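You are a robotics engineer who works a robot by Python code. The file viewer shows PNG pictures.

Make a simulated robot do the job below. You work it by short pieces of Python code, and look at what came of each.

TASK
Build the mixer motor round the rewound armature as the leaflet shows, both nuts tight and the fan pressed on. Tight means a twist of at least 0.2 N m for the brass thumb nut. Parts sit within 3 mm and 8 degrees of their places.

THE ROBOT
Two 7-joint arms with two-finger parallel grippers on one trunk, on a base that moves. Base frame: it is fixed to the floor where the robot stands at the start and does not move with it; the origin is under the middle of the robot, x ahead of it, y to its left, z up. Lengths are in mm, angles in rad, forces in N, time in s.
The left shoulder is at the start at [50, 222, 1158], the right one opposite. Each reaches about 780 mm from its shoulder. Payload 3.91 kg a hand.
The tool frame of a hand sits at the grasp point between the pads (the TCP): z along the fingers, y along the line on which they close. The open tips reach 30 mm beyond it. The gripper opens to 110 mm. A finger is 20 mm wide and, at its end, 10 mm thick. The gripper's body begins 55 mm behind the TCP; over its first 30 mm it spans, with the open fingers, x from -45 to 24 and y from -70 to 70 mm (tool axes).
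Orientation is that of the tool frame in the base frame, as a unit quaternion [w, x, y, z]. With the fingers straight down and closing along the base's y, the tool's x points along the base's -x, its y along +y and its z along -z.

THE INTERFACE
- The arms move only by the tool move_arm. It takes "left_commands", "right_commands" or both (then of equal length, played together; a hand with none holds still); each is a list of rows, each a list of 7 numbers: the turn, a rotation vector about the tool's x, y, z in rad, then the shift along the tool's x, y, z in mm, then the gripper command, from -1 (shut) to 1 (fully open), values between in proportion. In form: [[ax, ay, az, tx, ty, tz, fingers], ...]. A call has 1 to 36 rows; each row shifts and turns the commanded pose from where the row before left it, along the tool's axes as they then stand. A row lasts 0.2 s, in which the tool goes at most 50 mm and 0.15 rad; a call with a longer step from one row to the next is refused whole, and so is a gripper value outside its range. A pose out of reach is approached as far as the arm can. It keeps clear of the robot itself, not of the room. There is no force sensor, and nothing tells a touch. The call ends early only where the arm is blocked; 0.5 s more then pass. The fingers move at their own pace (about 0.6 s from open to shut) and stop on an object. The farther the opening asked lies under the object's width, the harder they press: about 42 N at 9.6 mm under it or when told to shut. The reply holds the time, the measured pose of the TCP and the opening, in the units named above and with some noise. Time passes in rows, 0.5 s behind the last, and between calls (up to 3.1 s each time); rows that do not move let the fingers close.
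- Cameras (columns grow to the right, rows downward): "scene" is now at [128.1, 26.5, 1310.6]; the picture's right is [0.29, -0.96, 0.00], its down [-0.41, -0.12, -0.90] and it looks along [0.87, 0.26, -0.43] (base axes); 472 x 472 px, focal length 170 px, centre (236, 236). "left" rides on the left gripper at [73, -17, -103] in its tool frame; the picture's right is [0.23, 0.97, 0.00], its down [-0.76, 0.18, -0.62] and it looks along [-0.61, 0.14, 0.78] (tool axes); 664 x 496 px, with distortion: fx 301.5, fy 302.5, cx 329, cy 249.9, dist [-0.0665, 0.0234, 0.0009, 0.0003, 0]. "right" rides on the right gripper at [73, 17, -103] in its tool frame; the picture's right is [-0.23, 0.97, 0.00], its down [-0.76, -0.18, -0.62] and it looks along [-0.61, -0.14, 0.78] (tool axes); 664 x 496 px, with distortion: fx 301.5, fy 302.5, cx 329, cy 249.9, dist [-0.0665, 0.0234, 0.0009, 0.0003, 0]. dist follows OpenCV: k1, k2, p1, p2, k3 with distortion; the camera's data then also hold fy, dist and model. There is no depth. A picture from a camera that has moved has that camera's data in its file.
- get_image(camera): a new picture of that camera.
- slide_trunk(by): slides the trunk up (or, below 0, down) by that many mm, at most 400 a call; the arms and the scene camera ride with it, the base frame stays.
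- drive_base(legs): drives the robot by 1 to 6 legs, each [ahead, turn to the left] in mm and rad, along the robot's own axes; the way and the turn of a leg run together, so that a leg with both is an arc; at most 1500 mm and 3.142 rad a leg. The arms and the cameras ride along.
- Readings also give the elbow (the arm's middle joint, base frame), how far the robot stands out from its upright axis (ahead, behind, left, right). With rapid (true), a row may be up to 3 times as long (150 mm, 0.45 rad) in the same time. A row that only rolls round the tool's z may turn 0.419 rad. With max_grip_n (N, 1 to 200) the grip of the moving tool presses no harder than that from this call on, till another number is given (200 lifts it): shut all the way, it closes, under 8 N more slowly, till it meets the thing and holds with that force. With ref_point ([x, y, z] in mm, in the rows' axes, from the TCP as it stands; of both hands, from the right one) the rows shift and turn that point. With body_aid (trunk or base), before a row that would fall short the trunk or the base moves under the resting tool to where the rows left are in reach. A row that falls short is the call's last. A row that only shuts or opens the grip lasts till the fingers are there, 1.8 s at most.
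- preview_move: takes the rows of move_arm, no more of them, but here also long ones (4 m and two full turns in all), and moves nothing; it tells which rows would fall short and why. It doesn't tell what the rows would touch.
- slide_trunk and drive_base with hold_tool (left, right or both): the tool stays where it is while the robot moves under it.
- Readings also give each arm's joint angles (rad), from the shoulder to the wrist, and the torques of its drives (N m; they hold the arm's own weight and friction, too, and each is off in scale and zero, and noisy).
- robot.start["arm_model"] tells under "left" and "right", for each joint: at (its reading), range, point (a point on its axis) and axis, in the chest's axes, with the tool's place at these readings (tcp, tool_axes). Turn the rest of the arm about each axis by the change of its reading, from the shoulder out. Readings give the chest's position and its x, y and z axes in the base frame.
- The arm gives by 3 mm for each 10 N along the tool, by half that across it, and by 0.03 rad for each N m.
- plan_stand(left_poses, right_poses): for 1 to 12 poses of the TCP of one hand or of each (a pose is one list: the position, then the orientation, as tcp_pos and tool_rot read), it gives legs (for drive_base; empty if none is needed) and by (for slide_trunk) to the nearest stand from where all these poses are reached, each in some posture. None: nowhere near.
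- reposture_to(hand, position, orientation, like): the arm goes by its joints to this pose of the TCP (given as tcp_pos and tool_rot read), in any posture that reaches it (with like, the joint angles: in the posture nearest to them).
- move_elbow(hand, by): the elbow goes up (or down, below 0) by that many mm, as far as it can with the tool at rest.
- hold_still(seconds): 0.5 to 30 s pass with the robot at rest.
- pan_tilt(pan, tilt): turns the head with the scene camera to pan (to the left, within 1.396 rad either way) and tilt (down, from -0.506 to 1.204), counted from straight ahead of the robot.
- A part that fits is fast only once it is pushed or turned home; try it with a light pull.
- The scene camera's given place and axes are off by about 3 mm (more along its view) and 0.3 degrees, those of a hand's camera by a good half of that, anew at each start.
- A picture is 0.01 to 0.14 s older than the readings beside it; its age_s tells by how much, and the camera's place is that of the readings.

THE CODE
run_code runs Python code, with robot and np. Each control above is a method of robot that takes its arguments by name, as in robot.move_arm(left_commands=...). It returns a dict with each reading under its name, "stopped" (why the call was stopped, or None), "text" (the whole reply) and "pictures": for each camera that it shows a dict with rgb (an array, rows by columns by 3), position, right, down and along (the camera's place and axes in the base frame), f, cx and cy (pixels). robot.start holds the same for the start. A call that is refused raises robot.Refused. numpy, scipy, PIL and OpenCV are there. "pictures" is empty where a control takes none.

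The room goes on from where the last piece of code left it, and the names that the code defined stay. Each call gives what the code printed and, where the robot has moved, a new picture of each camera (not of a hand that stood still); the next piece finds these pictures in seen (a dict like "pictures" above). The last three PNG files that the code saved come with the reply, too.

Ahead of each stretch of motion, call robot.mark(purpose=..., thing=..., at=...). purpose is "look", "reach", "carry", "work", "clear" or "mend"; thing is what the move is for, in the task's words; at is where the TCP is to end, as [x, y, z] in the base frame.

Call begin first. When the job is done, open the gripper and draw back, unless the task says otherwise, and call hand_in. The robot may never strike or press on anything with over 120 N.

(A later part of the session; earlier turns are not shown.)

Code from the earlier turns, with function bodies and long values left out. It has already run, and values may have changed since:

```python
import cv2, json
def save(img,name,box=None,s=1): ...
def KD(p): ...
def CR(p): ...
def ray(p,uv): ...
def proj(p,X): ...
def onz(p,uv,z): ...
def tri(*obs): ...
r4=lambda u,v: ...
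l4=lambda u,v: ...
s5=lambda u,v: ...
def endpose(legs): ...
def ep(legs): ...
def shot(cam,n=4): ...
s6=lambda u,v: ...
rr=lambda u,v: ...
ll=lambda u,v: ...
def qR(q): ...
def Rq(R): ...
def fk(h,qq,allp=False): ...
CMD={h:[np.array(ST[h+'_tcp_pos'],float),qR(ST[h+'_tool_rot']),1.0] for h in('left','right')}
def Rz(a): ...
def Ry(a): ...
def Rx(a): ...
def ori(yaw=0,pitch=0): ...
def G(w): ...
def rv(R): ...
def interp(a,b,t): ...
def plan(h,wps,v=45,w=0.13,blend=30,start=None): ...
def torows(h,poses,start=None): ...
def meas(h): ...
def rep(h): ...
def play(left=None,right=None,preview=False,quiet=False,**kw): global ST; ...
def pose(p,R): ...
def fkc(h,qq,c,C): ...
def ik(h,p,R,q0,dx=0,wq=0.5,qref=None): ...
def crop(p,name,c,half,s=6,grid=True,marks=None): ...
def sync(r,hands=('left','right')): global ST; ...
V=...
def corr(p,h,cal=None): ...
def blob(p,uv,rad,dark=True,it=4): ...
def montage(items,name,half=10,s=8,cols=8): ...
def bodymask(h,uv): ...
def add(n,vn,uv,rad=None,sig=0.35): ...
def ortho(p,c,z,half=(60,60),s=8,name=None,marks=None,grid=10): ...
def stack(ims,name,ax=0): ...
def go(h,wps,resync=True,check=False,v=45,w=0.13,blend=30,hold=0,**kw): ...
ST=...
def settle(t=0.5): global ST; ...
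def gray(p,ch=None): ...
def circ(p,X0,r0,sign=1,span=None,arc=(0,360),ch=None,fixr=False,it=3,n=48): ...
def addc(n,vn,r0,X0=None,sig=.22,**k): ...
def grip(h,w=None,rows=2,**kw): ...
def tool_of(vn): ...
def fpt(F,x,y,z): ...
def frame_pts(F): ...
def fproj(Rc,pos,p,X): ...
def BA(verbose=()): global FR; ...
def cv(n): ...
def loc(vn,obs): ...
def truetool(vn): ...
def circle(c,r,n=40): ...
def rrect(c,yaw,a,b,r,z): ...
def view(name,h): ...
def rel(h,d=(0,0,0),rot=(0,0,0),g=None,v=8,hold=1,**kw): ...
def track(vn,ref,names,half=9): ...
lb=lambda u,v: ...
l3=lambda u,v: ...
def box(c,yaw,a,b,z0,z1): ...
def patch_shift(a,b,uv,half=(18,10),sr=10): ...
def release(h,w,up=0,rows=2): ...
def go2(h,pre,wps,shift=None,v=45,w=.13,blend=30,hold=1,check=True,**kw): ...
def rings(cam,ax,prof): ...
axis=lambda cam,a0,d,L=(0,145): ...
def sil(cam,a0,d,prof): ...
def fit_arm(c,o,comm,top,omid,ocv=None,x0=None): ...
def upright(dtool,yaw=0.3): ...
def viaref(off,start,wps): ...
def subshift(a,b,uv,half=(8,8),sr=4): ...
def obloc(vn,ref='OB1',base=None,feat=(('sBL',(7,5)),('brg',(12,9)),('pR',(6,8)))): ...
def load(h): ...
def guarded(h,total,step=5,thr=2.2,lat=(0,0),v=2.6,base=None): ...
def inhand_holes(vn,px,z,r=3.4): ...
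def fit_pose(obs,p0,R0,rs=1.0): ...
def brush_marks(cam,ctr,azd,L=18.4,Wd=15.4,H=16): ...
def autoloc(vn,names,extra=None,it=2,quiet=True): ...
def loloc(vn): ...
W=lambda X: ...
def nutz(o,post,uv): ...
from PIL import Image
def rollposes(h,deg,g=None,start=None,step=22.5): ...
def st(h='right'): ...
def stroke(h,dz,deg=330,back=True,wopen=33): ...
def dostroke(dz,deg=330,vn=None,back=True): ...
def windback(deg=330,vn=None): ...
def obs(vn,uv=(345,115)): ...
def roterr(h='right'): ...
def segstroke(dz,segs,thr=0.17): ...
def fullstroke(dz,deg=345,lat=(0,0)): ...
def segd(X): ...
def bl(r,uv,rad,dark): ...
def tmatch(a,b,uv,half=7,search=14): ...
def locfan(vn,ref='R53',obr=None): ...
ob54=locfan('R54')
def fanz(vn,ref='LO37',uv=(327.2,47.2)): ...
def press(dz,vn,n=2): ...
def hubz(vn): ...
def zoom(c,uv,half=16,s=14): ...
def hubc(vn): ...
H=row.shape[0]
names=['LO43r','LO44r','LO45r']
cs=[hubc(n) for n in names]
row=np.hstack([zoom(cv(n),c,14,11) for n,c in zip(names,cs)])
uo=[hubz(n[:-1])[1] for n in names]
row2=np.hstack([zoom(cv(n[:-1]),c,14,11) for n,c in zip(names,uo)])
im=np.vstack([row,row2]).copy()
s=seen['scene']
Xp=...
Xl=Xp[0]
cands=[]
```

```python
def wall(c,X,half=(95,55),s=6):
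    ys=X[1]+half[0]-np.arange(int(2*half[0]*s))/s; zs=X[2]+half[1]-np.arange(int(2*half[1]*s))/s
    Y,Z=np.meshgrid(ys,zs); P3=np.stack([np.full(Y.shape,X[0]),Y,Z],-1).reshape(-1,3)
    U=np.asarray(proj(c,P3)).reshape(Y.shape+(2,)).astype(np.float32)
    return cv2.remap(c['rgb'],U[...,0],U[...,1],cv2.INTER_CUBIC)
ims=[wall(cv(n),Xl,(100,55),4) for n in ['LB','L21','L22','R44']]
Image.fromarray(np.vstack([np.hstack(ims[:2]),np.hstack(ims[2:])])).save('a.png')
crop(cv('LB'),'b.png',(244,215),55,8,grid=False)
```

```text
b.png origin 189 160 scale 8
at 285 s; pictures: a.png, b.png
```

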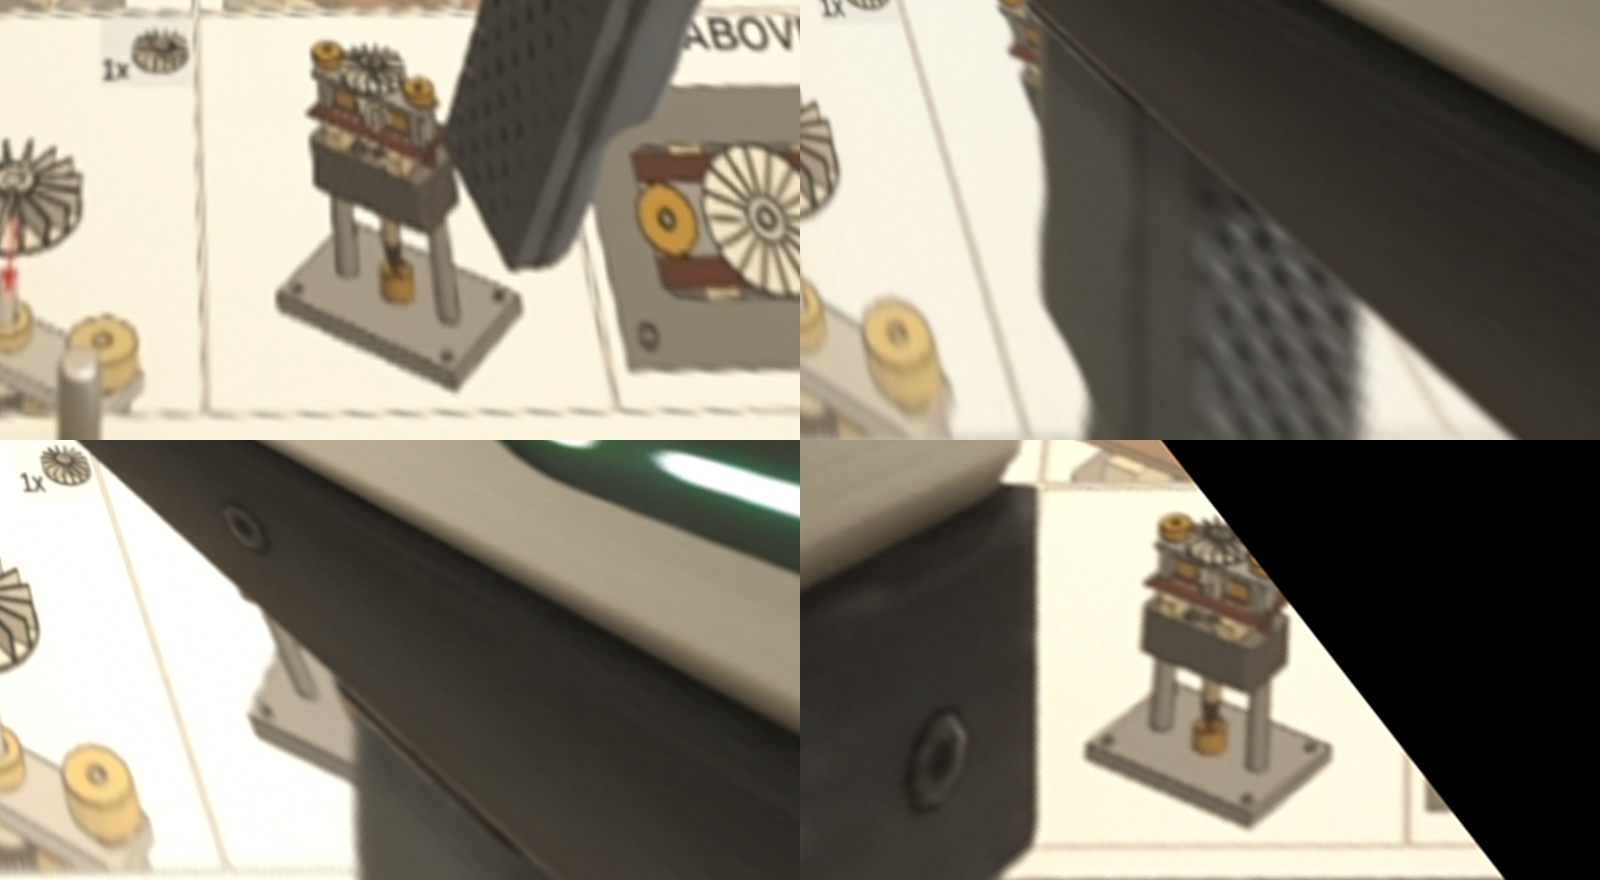

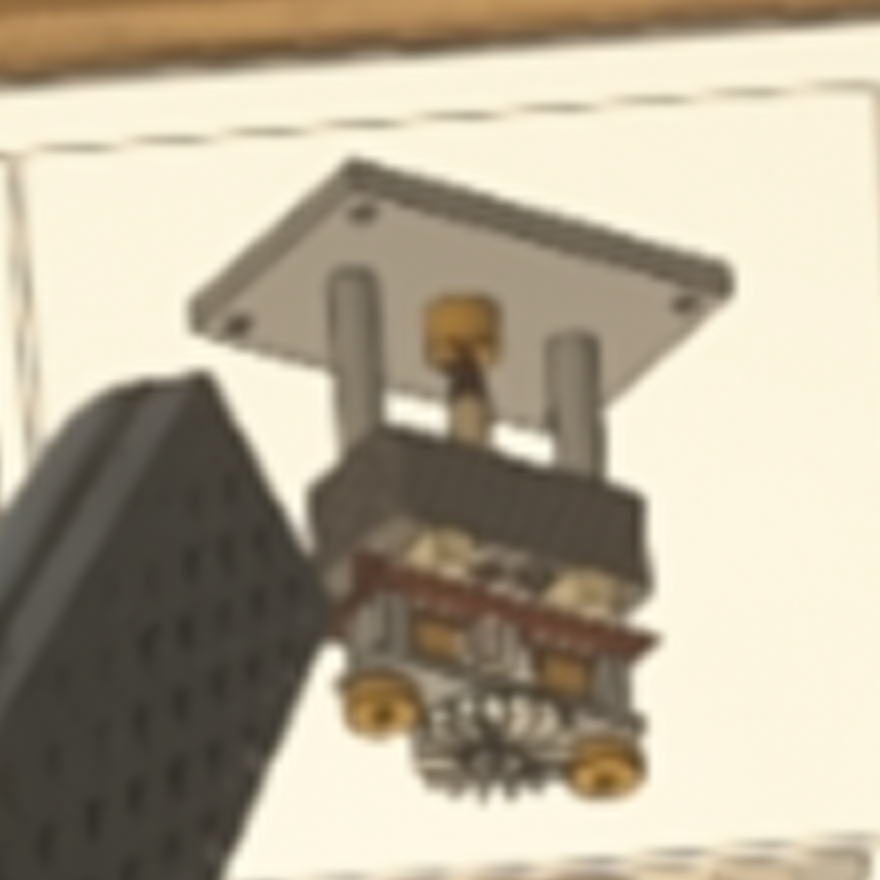

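```python
robot.mark(purpose='mend',thing='fan, pressed onto the shaft again',at=[634.9,223.4,1025])
def press(dz,vn,n=1,lat=(0,0),**kw):
    p,R,g=CMD['right']
    play(right=[[p+np.array([lat[0],lat[1],-dz])*(i+1)/n,R.copy(),-1.0] for i in range(n)],quiet=True,**kw); st()
    import io,contextlib
    with contextlib.redirect_stdout(io.StringIO()):
        o=obs(vn,(322,75)); r=view(vn+'r','right')
    hz,u,sc=hubz(vn); ub=hubc(vn+'r')
    print('  cmd z %.1f hub z %.1f'%(CMD['right'][0][2],hz[0]),hz[1].round(1),round(sc,2),'cmd-hub %.1f'%(CMD['right'][0][2]-hz[0]),'in hand',ub)
    return hz[0]
press(2.0,'LO46',lat=(-0.6,0.35),max_grip_n=200)
press(2.0,'LO47'); press(2.0,'LO48'); press(2.0,'LO49')
names=['LO46r','LO47r','LO48r','LO49r']
cs=[hubc(n) for n in names]
row=np.hstack([zoom(cv(n),c,14,11) for n,c in zip(names,cs)])
uo=[hubz(n[:-1])[1] for n in names]
row2=np.hstack([zoom(cv(n[:-1]),c,14,11) for n,c in zip(names,uo)])
im=np.vstack([row,row2]).copy()
for y in (H//2,H+H//2): im[y,::6]=(0,255,0)
Image.fromarray(im).save('b.png')
```

```text
t 285.6 tcp [635.4, 223.3, 1030.1] w 52.8 q7 0.675 tq [10.51, 2.03, 3.47, -0.72, -0.35, 0.78, 0.04] load 13.98 stop None
  cmd z 1028.8 hub z 1011.8 [1.1 0.3] 0.96 cmd-hub 17.0 in hand [327.27 212.2 ]
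t 286.3 tcp [635.1, 223.5, 1026.8] w 52.8 q7 0.681 tq [10.6, 1.48, 3.11, -0.56, -0.06, 0.64, 0.06] load 13.71 stop None
  cmd z 1026.8 hub z 1009.8 [0.9 0.1] 0.94 cmd-hub 17.0 in hand [327.4  212.07]
t 286.7 tcp [635.5, 223.6, 1026.2] w 52.8 q7 0.681 tq [10.77, 1.02, 3.71, -0.97, -0.22, 0.47, -0.01] load 14.48 stop None
  cmd z 1024.8 hub z 1007.2 [1.1 0.3] 0.98 cmd-hub 17.6 in hand [327.4  212.07]
t 287.2 tcp [635.0, 222.7, 1023.9] w 52.8 q7 0.684 tq [10.56, 1.51, 3.55, -0.72, -0.08, 0.62, 0.03] load 14.11 stop None
  cmd z 1022.8 hub z 1005.9 [1.  0.2] 0.96 cmd-hub 16.9 in hand [327.4  212.07]
at 287 s; pictures: scene, right, a.png, b.png
```

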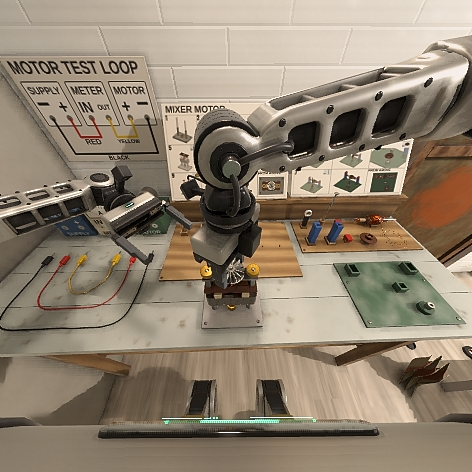

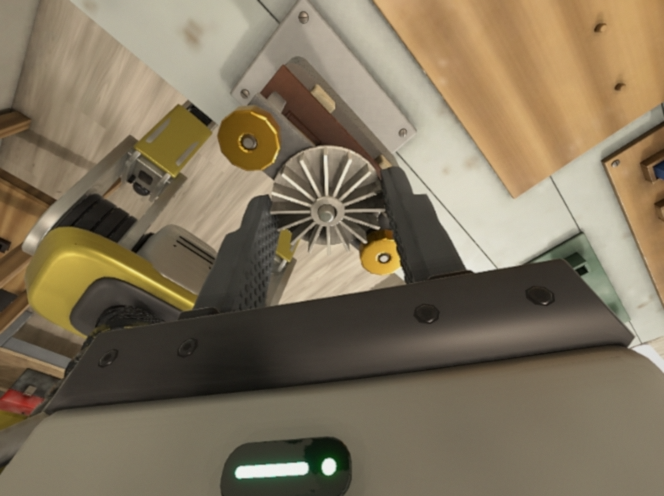

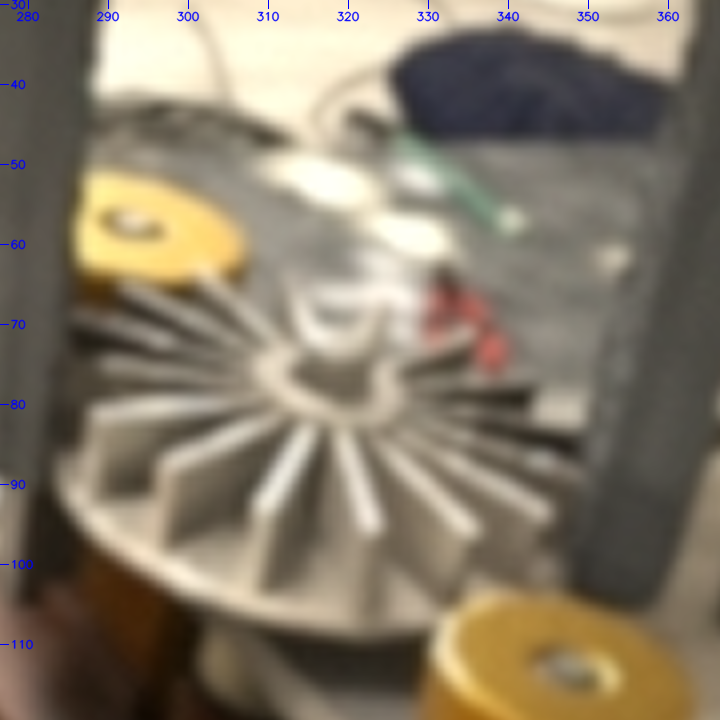

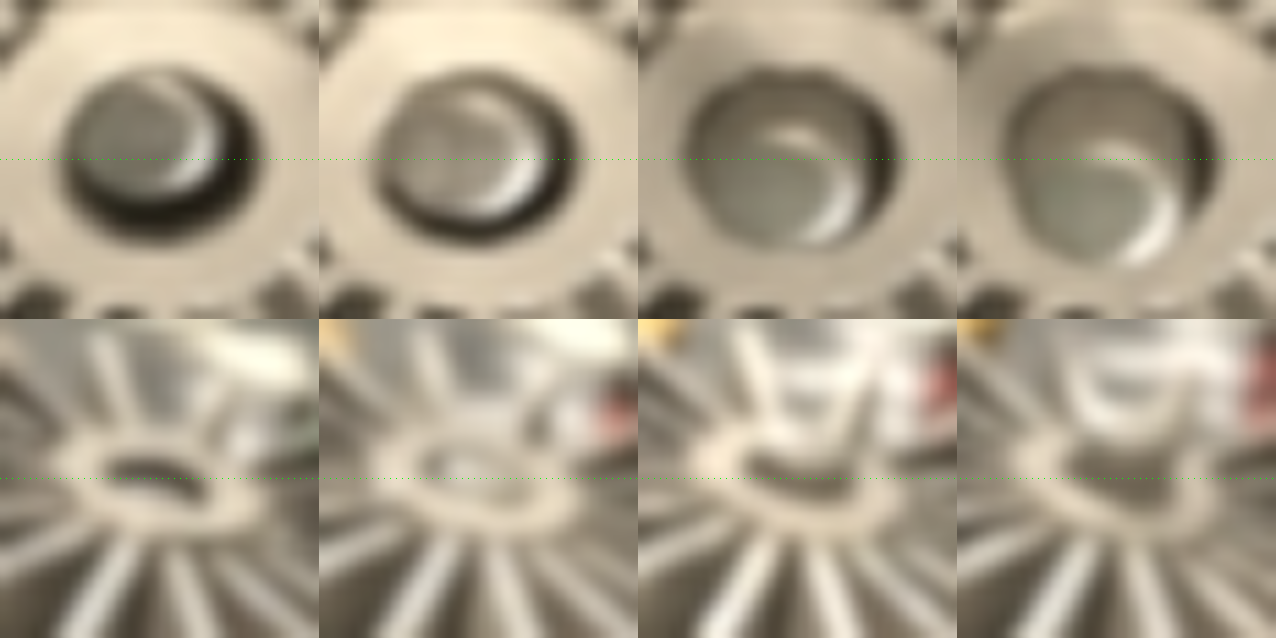

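```python
def closeups(names,out='b.png'):
    cs=[hubc(n) for n in names]
    row=np.hstack([zoom(cv(n),c,14,11) for n,c in zip(names,cs)])
    uo=[hubz(n[:-1])[1] for n in names]
    row2=np.hstack([zoom(cv(n[:-1]),c,14,11) for n,c in zip(names,uo)])
    im=np.vstack([row,row2]).copy()
    for y in (H//2,H+H//2): im[y,::6]=(0,255,0)
    Image.fromarray(im).save(out)
press(-3.5,'LO50',n=2)
closeups(['LO48r','LO49r','LO50r'])
```

```text
t 287.9 tcp [634.0, 223.5, 1025.4] w 52.8 q7 0.682 tq [11.29, 1.58, 4.03, -0.91, 0.11, 0.36, -0.03] load 15.32 stop None
  cmd z 1026.3 hub z 1008.9 [0.8 0.1] 0.96 cmd-hub 17.4 in hand [327.4  211.95]
at 288 s; pictures: scene, right, a.png, b.png
```

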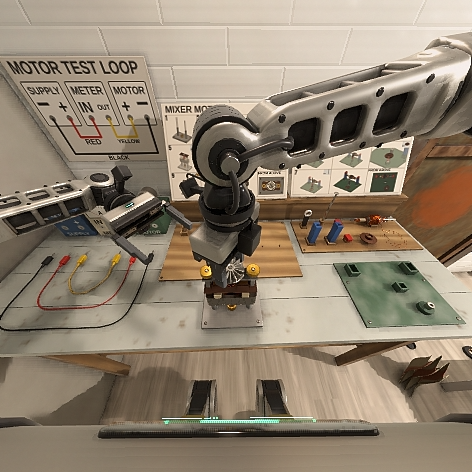

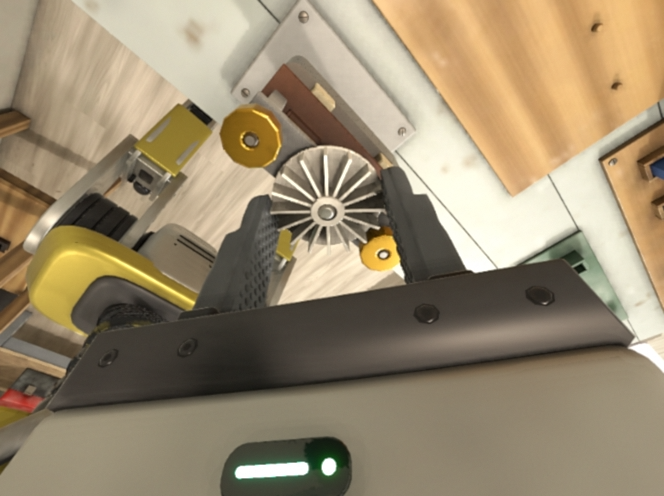

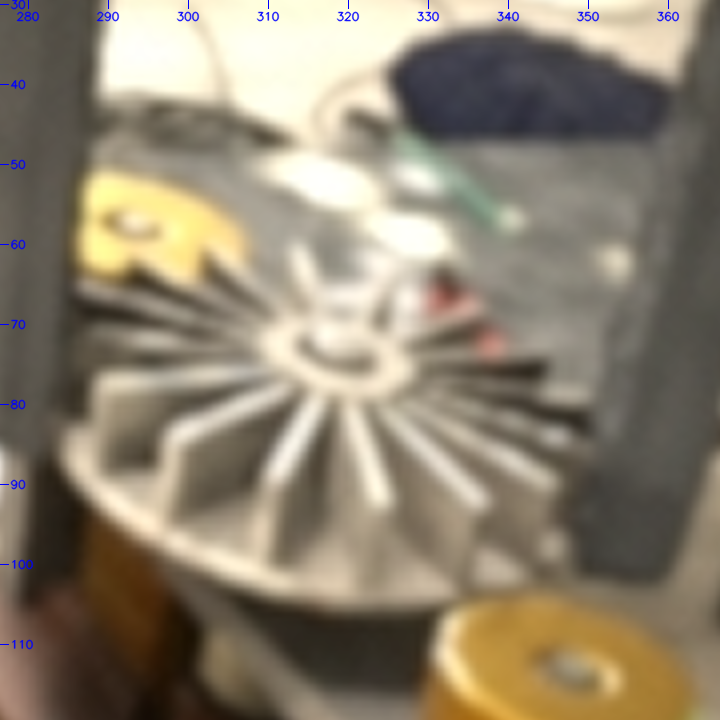

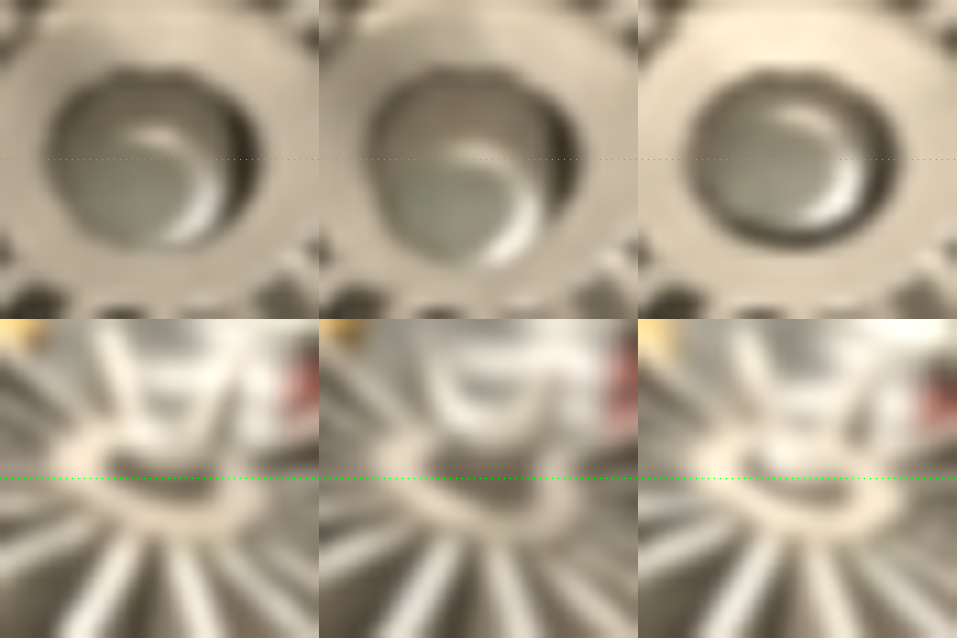

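```python
p,R,g=CMD['right']; c=np.array([-0.3,0.2,0])
P=[[p+c*min(1,(i+1)/2)+np.array([0,0,d]),R.copy(),-1.0] for i,d in enumerate((5,11,15.5,16.5))]
play(right=P,quiet=True); st()
r=view('R56','right'); o=obs('LO51',(322,65))
locfan('R56',ref='R54',obr=ob54)
ub=hubc('R56'); uo,sc2=tmatch(cv('LO38'),cv('LO51'),(323.7,51.7),half=8)
print(ub,uo,sc2,'bore top',tri((cv('R56'),ub),(cv('LO51'),uo)))
tp=truetool('R56'); print((tp[0]+tp[1]@np.array([-0.28,0.07,18.1])).round(2))
crop(cv('R56'),'b.png',(327,195),80,5,marks=[(327.4,209.3)])
```

```text
t 289.0 tcp [634.2, 223.5, 1043.4] w 52.8 q7 0.67 tq [11.08, 1.84, 4.4, -0.76, 0.08, 0.2, 0.09] load 15.48 stop None
a.png origin 277 20 scale 8
loc R56 [ 0.85 -0.24  0.68 -0.89  0.74  0.63] res {'pL': [0.2, -0.1], 'pR': [-0.2, -0.0], 'sFL': [0.0, -0.1], 'sBL': [-0.1, 0.3], 'sBR': [0.1, 0.1]}
[327.4  211.95] [323.95  50.45] 0.9443060159683228 bore top (array([ 634.92,  223.03, 1026.04]), array([0.27, 0.27]))
[ 634.61  222.31 1024.68]
b.png origin 247 115 scale 5
at 289 s; pictures: scene, right, a.png, b.png
```

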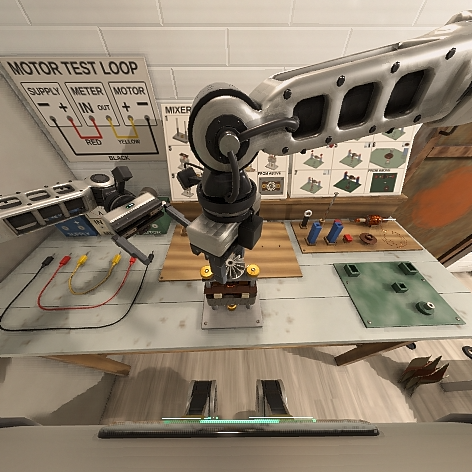

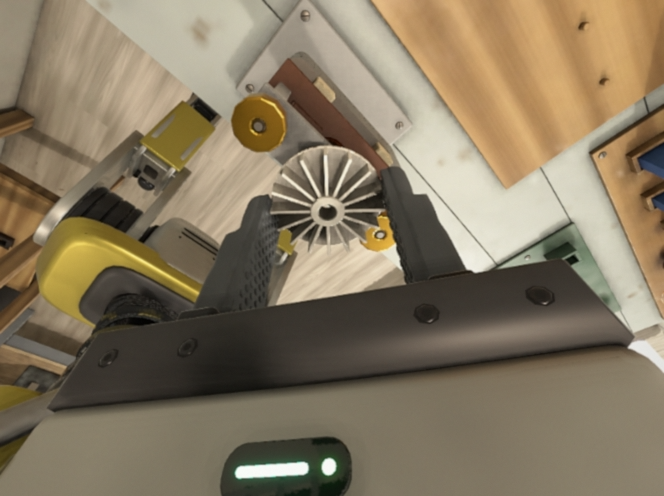

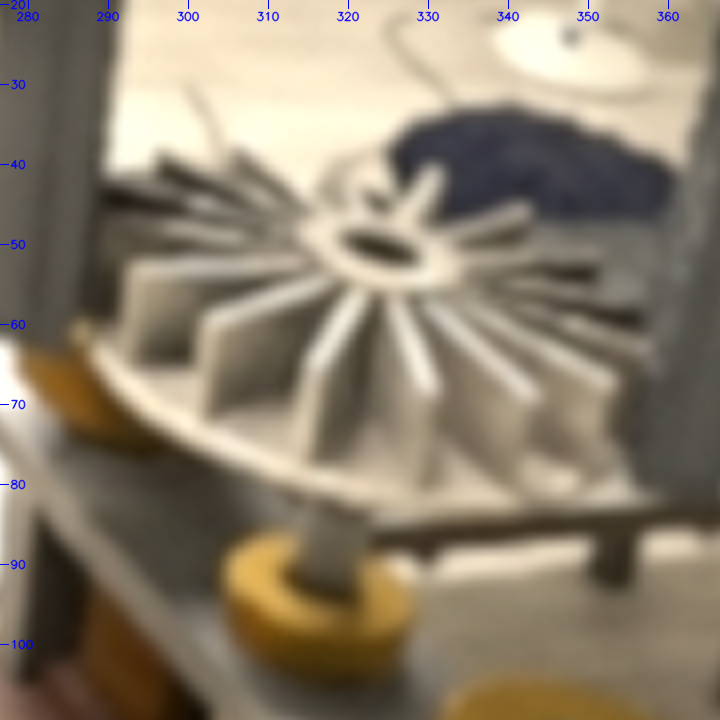

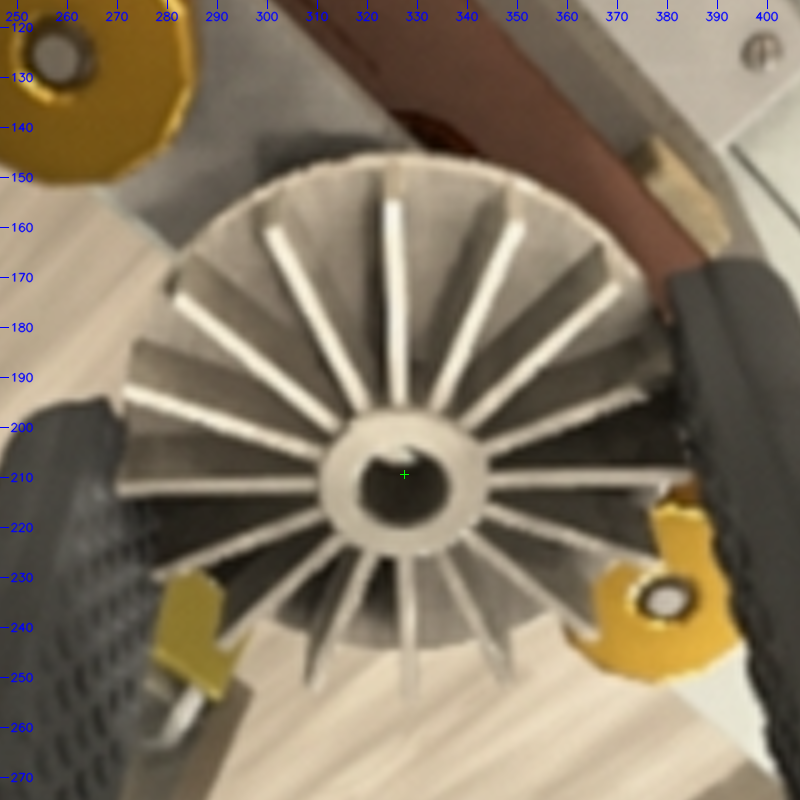

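```python
p,R,g=CMD['right']; c=np.array([-0.3,0.5,0])
P=[[p+c+np.array([0,0,-d]),R.copy(),-1.0] for i,d in enumerate((2.5,5.5,9,12))]
play(right=P,quiet=True); st()
nm=[]
if load('right')>12.5:
    for i in range(5):
        n='LO%d'%(52+i); hz=press(2.5 if i==0 else 1.8,n); nm.append(n+'r')
        if CMD['right'][0][2]-hz<15.3 or hz<1006.3: break
    closeups(nm[-4:])
```

```text
t 290.2 tcp [633.8, 223.7, 1030.3] w 52.8 q7 0.684 tq [10.54, 1.22, 4.02, -0.61, 0.0, 0.11, 0.03] load 14.56 stop None
t 290.6 tcp [633.4, 222.9, 1027.4] w 52.8 q7 0.686 tq [10.5, 0.76, 4.04, -0.8, 0.04, 0.09, 0.03] load 14.54 stop None
  cmd z 1028.3 hub z 1011.3 [-1.3 -0.3] 0.94 cmd-hub 17.0 in hand [327.27 212.2 ]
t 291.1 tcp [633.1, 224.4, 1026.1] w 52.8 q7 0.688 tq [10.48, 0.69, 3.9, -0.82, 0.01, 0.08, 0.05] load 14.38 stop None
  cmd z 1026.5 hub z 1008.7 [-1.2 -0.2] 0.97 cmd-hub 17.8 in hand [327.4  211.95]
t 291.8 tcp [633.2, 224.9, 1026.0] w 52.8 q7 0.688 tq [10.23, 0.82, 3.43, -0.44, 0.31, 0.36, -0.06] load 13.66 stop None
  cmd z 1024.7 hub z 1008.4 [-1.4 -0.3] 0.97 cmd-hub 16.3 in hand [327.4  212.07]
t 292.1 tcp [633.7, 223.9, 1025.6] w 52.8 q7 0.688 tq [8.35, -0.4, 2.29, -0.25, -0.02, 0.1, 0.0] load 10.64 stop None
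  cmd z 1022.9 hub z 1008.5 [-1.7 -0.4] 0.97 cmd-hub 14.4 in hand [327.4  212.07]
at 292 s; pictures: scene, right, a.png, b.png
```

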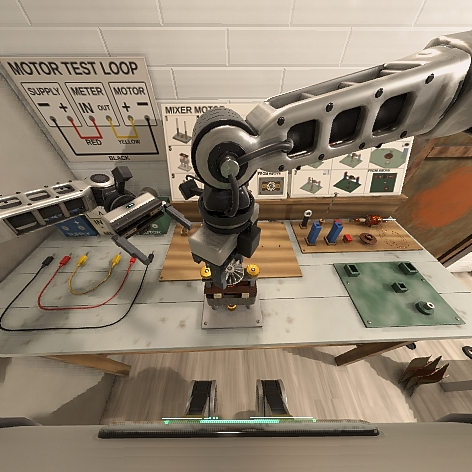

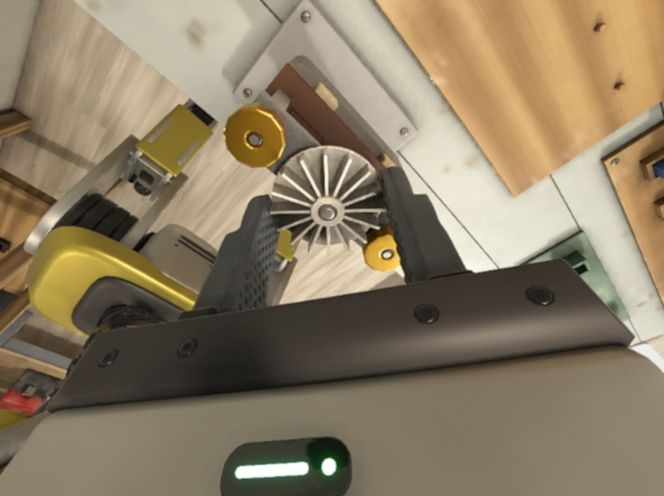

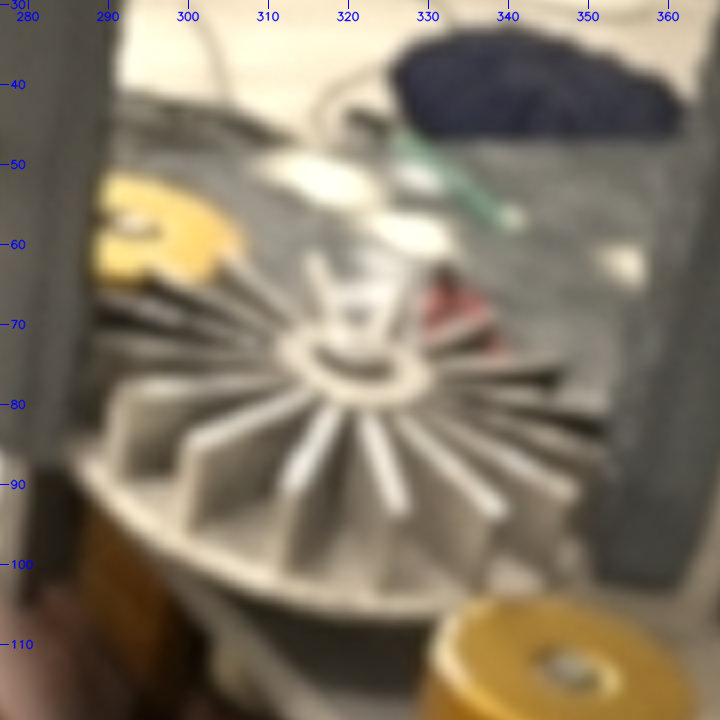

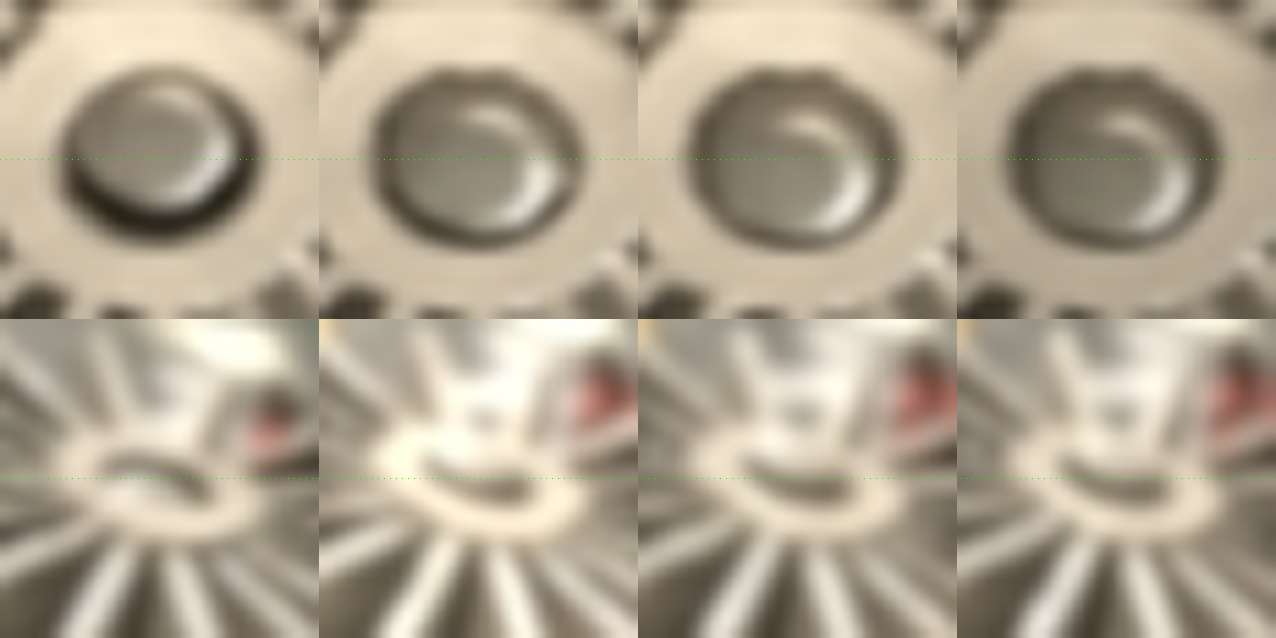

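```python
nm=[]
for i in range(3):
    n='LO%d'%(57+i); hz=press(2.6,n,lat=(0.25,-0.15) if i<2 else (0,0)); nm.append(n+'r')
closeups(['LO55r']+nm)
```

```text
t 292.5 tcp [634.2, 223.7, 1025.6] w 52.8 q7 0.684 tq [6.63, 0.19, 0.27, 0.56, -0.26, 0.0, -0.03] load 6.90 stop None
  cmd z 1020.3 hub z 1008.2 [-1.1 -0.3] 0.98 cmd-hub 12.1 in hand [327.4  212.07]
t 293.0 tcp [633.9, 223.7, 1025.6] w 52.8 q7 0.686 tq [5.23, -1.4, -1.29, 1.06, -0.22, -0.02, 0.04] load 3.94 stop None
  cmd z 1017.7 hub z 1008.1 [-1.5 -0.2] 0.98 cmd-hub 9.6 in hand [327.4  211.95]
t 293.5 tcp [634.1, 224.7, 1025.2] w 52.8 q7 0.684 tq [4.15, -2.1, -2.36, 1.75, -0.05, -0.02, 0.07] load 1.79 stop None
  cmd z 1015.1 hub z 1007.7 [-1.1 -0.2] 0.97 cmd-hub 7.4 in hand [327.4  212.07]
at 294 s; pictures: scene, a.png, b.png
```

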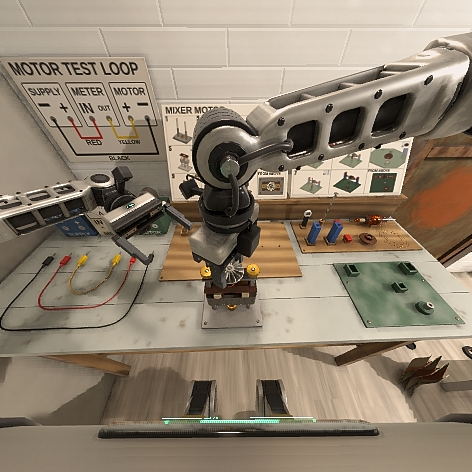

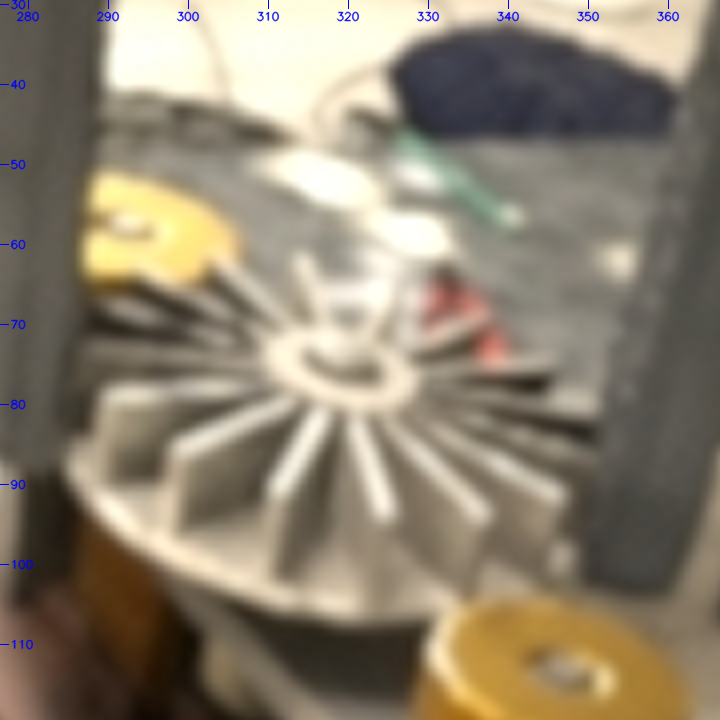

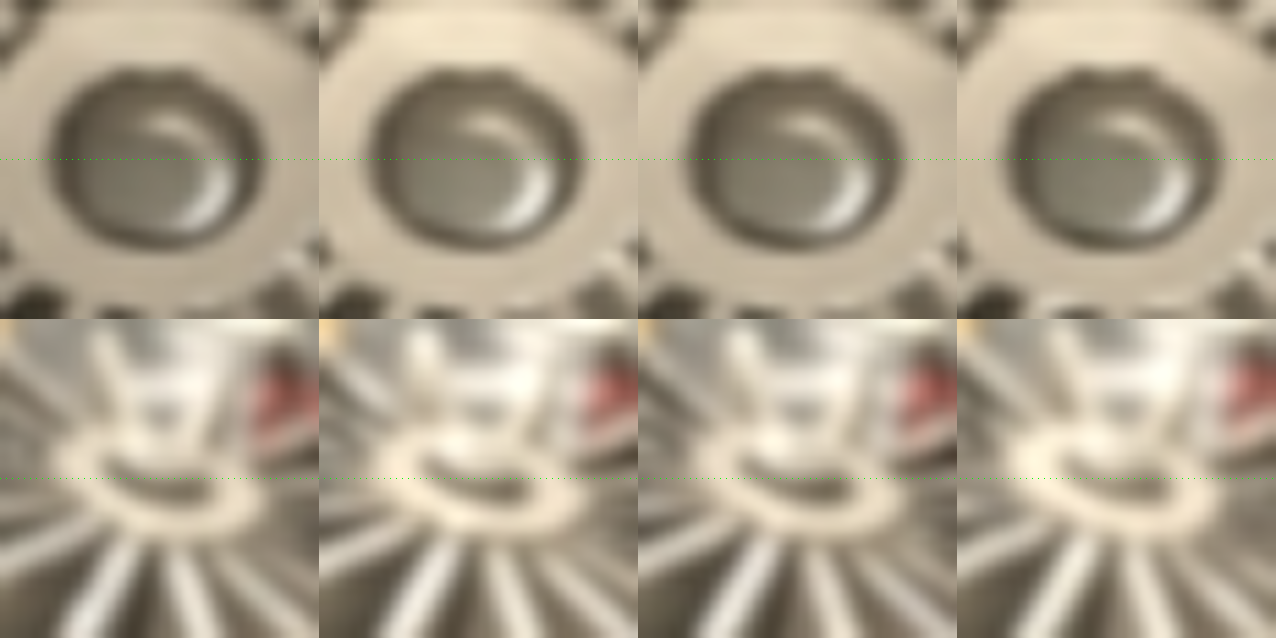

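```python
robot.mark(purpose='work',thing='fan, pressed onto the shaft',at=[634.3,223.7,1023])
nm=[]
for i in range(2):
    n='LO%d'%(60+i); hz=press(2.6,n); nm.append(n+'r')
    if hubc(n+'r')[1]>213.5: break
closeups(['LO55r','LO59r']+nm)
```

```text
t 294.0 tcp [634.9, 224.9, 1024.4] w 52.8 q7 0.688 tq [3.35, -1.7, -3.1, 1.6, 0.0, 0.19, 0.04] load 0.25 stop None
  cmd z 1012.5 hub z 1007.8 [-1.3 -0.3] 0.98 cmd-hub 4.7 in hand [327.27 213.2 ]
t 294.5 tcp [633.6, 225.3, 1021.8] w 52.8 q7 0.686 tq [3.84, -1.76, -3.27, 1.77, -0.04, 0.16, 0.12] load 0.57 stop None
  cmd z 1009.9 hub z 1007.5 [-0.6 -0.1] 0.98 cmd-hub 2.4 in hand [327.4 215.2]
at 295 s; pictures: scene, right, a.png, b.png
```

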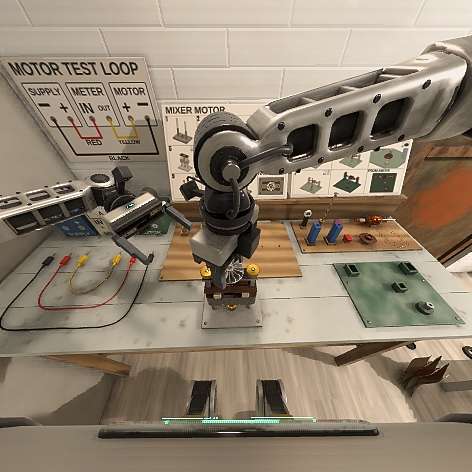

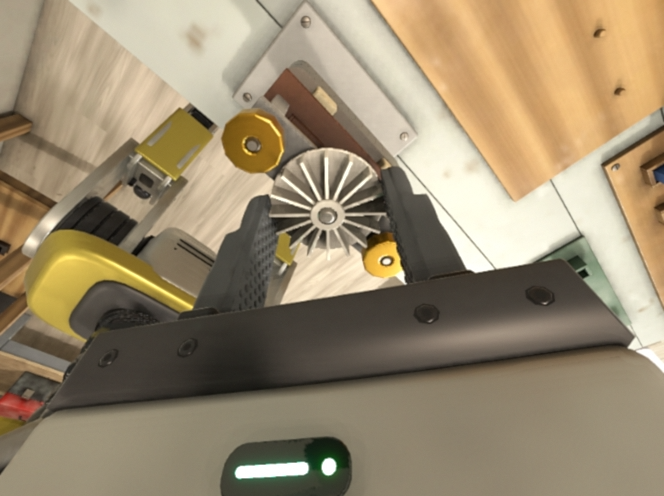

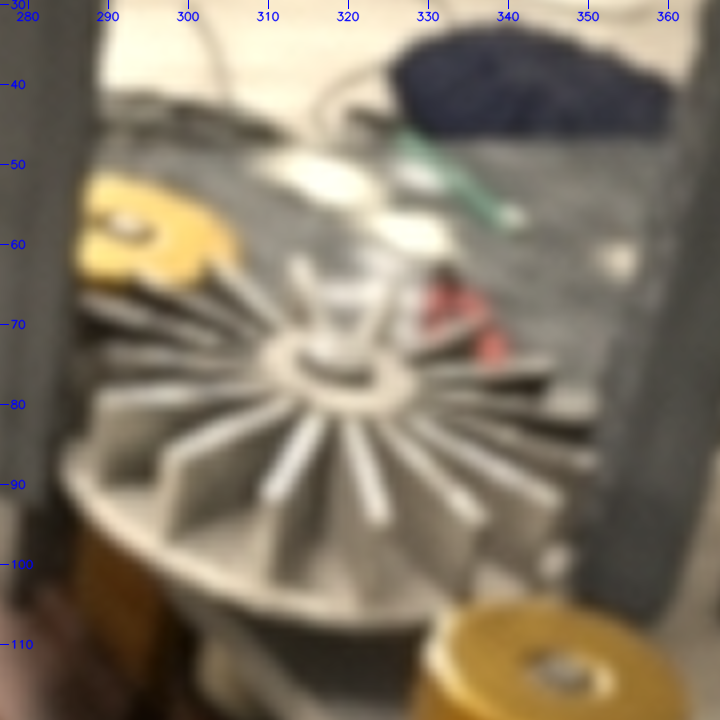

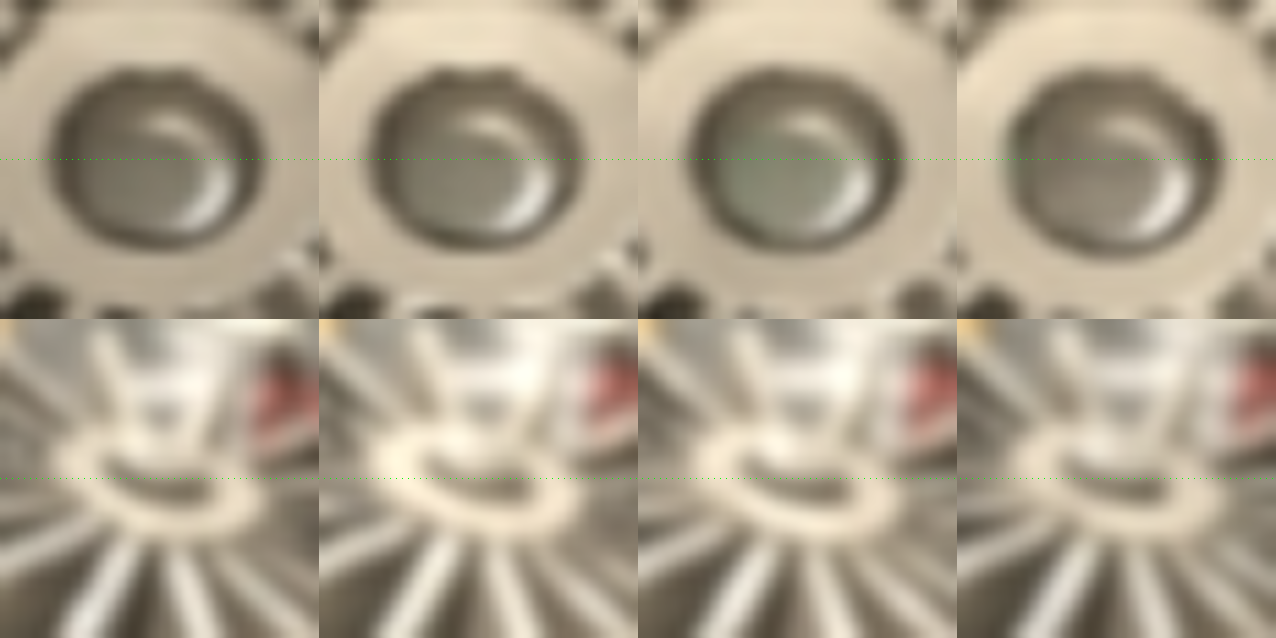

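```python
robot.mark(purpose='reach',thing='fan hub, to press it from above',at=[634.6,223.5,1042])
p,R,g=CMD['right']; print(p)
ty=R[:,1]; q=p+0.4*ty
def at(z): return np.array([q[0],q[1],z])
P=[[at(1016.5),R.copy(),-1.0],[at(1021.5),R.copy(),-1.0],[at(1021.5),R.copy(),G(62)],[at(1030),R.copy(),G(62)],[at(1039),R.copy(),G(62)],[at(1043),R.copy(),G(62)],[at(1043),R.copy(),G(11.5)]]
play(right=P,quiet=True); st()
o=obs('LO62',(322,70)); r=view('R57','right'); crop(r,'b.png',(327,195),80,5)
print(hubz('LO62'))
```

```text
[ 635.3  223.5 1009.9]
t 296.7 tcp [634.6, 222.8, 1042.8] w 11.8 q7 0.663 tq [11.04, 1.16, 3.96, -1.1, 0.07, 0.13, -0.02] load 15.00 stop None
a.png origin 277 25 scale 8
b.png origin 247 115 scale 5
((np.float64(1008.2), array([-1.14, -0.15])), array([320.4 ,  74.95]), 0.8837494850158691)
at 297 s; pictures: scene, right, a.png, b.png
```

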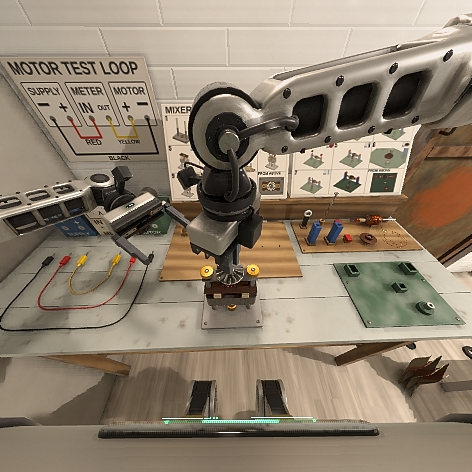

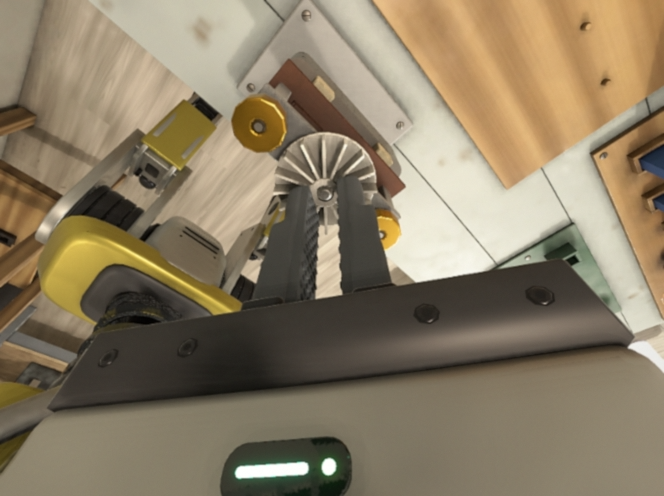

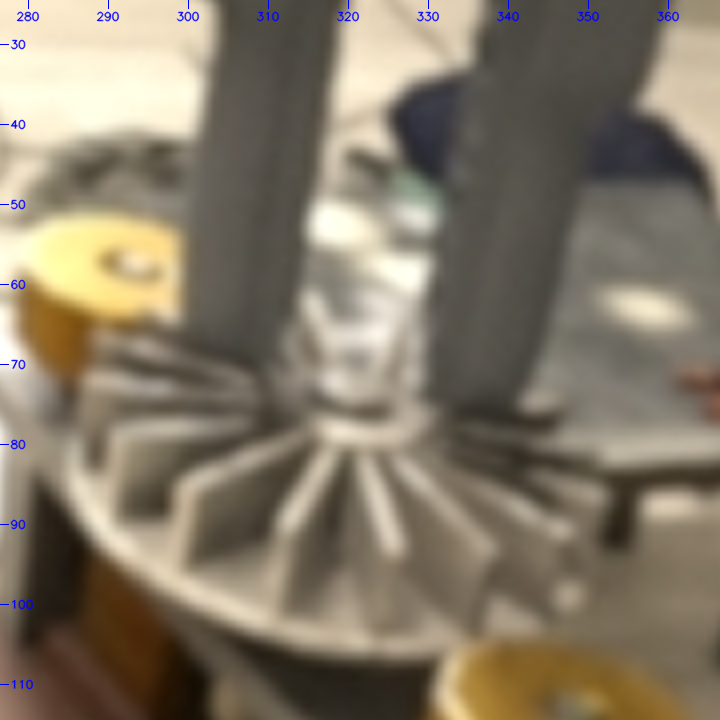

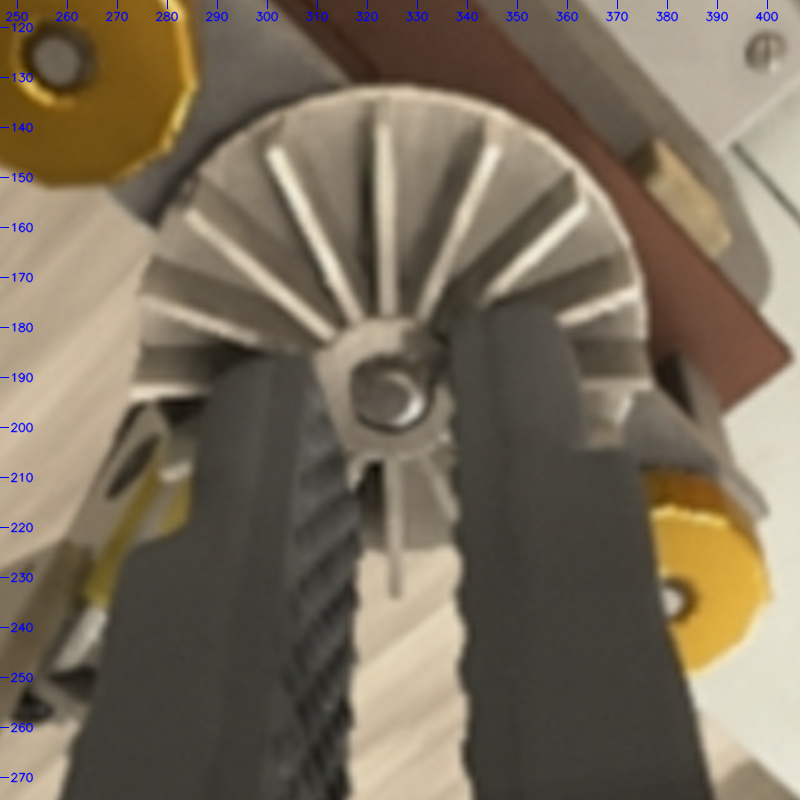

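```python
robot.mark(purpose='work',thing='fan, pressed onto the shaft',at=[634.6,223.5,1036])
p,R,g=CMD['right']; q=p-0.9*R[:,1]
def fanstate(vn):
    import io,contextlib
    with contextlib.redirect_stdout(io.StringIO()):
        o=obs(vn,(322,75)); r=view(vn+'r','right')
    hz,u,sc=hubz(vn)
    print('  cmd z %.1f tcp z %.1f hub z %.1f'%(CMD['right'][0][2],ST['right_tcp_pos'][2],hz[0]),hz[1].round(1),round(sc,2),'force by give %.0f N, by load %.0f N'%((ST['right_tcp_pos'][2]-CMD['right'][0][2])/0.3,(14.5-load('right'))/0.36))
    return hz[0]
play(right=[[at(z),R.copy(),g] for z in (1040,1037,1033,1029.5,1026)],quiet=True); st(); hz=fanstate('LO63')
nm=['LO63r']
for i,z in enumerate((1022,1018)):
    if hz<1006.9 or ST['stopped']: break
    z0=CMD['right'][0][2]
    play(right=[[at((z0+z)/2),R.copy(),g],[at(z),R.copy(),g]],quiet=True); st(); hz=fanstate('LO%d'%(64+i)); nm.append('LO%dr'%(64+i))
Image.fromarray(np.hstack([zoom(cv(n),(326,198),20,9) for n in nm])).save('b.png')
```

```text
t 298.0 tcp [634.6, 223.7, 1037.8] w 11.8 q7 0.67 tq [2.92, -1.62, -3.41, 2.12, -0.25, -0.34, 0.05] load -0.49 stop None
  cmd z 1026.0 tcp z 1037.8 hub z 1007.7 [-1.3 -0.3] 0.8 force by give 39 N, by load 42 N
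t 298.7 tcp [634.4, 223.7, 1037.8] w 11.8 q7 0.672 tq [0.41, -3.31, -5.57, 2.75, -0.39, -0.55, 0.05] load -5.16 stop None
  cmd z 1022.0 tcp z 1037.8 hub z 1007.6 [-1.5 -0.3] 0.78 force by give 53 N, by load 55 N
t 299.3 tcp [634.8, 223.8, 1037.8] w 11.8 q7 0.668 tq [-1.55, -3.9, -7.66, 2.92, -0.61, -0.74, 0.0] load -9.21 stop None
  cmd z 1018.0 tcp z 1037.8 hub z 1007.5 [-0.9 -0.2] 0.8 force by give 66 N, by load 66 N
at 299 s; pictures: scene, right, a.png, b.png
```

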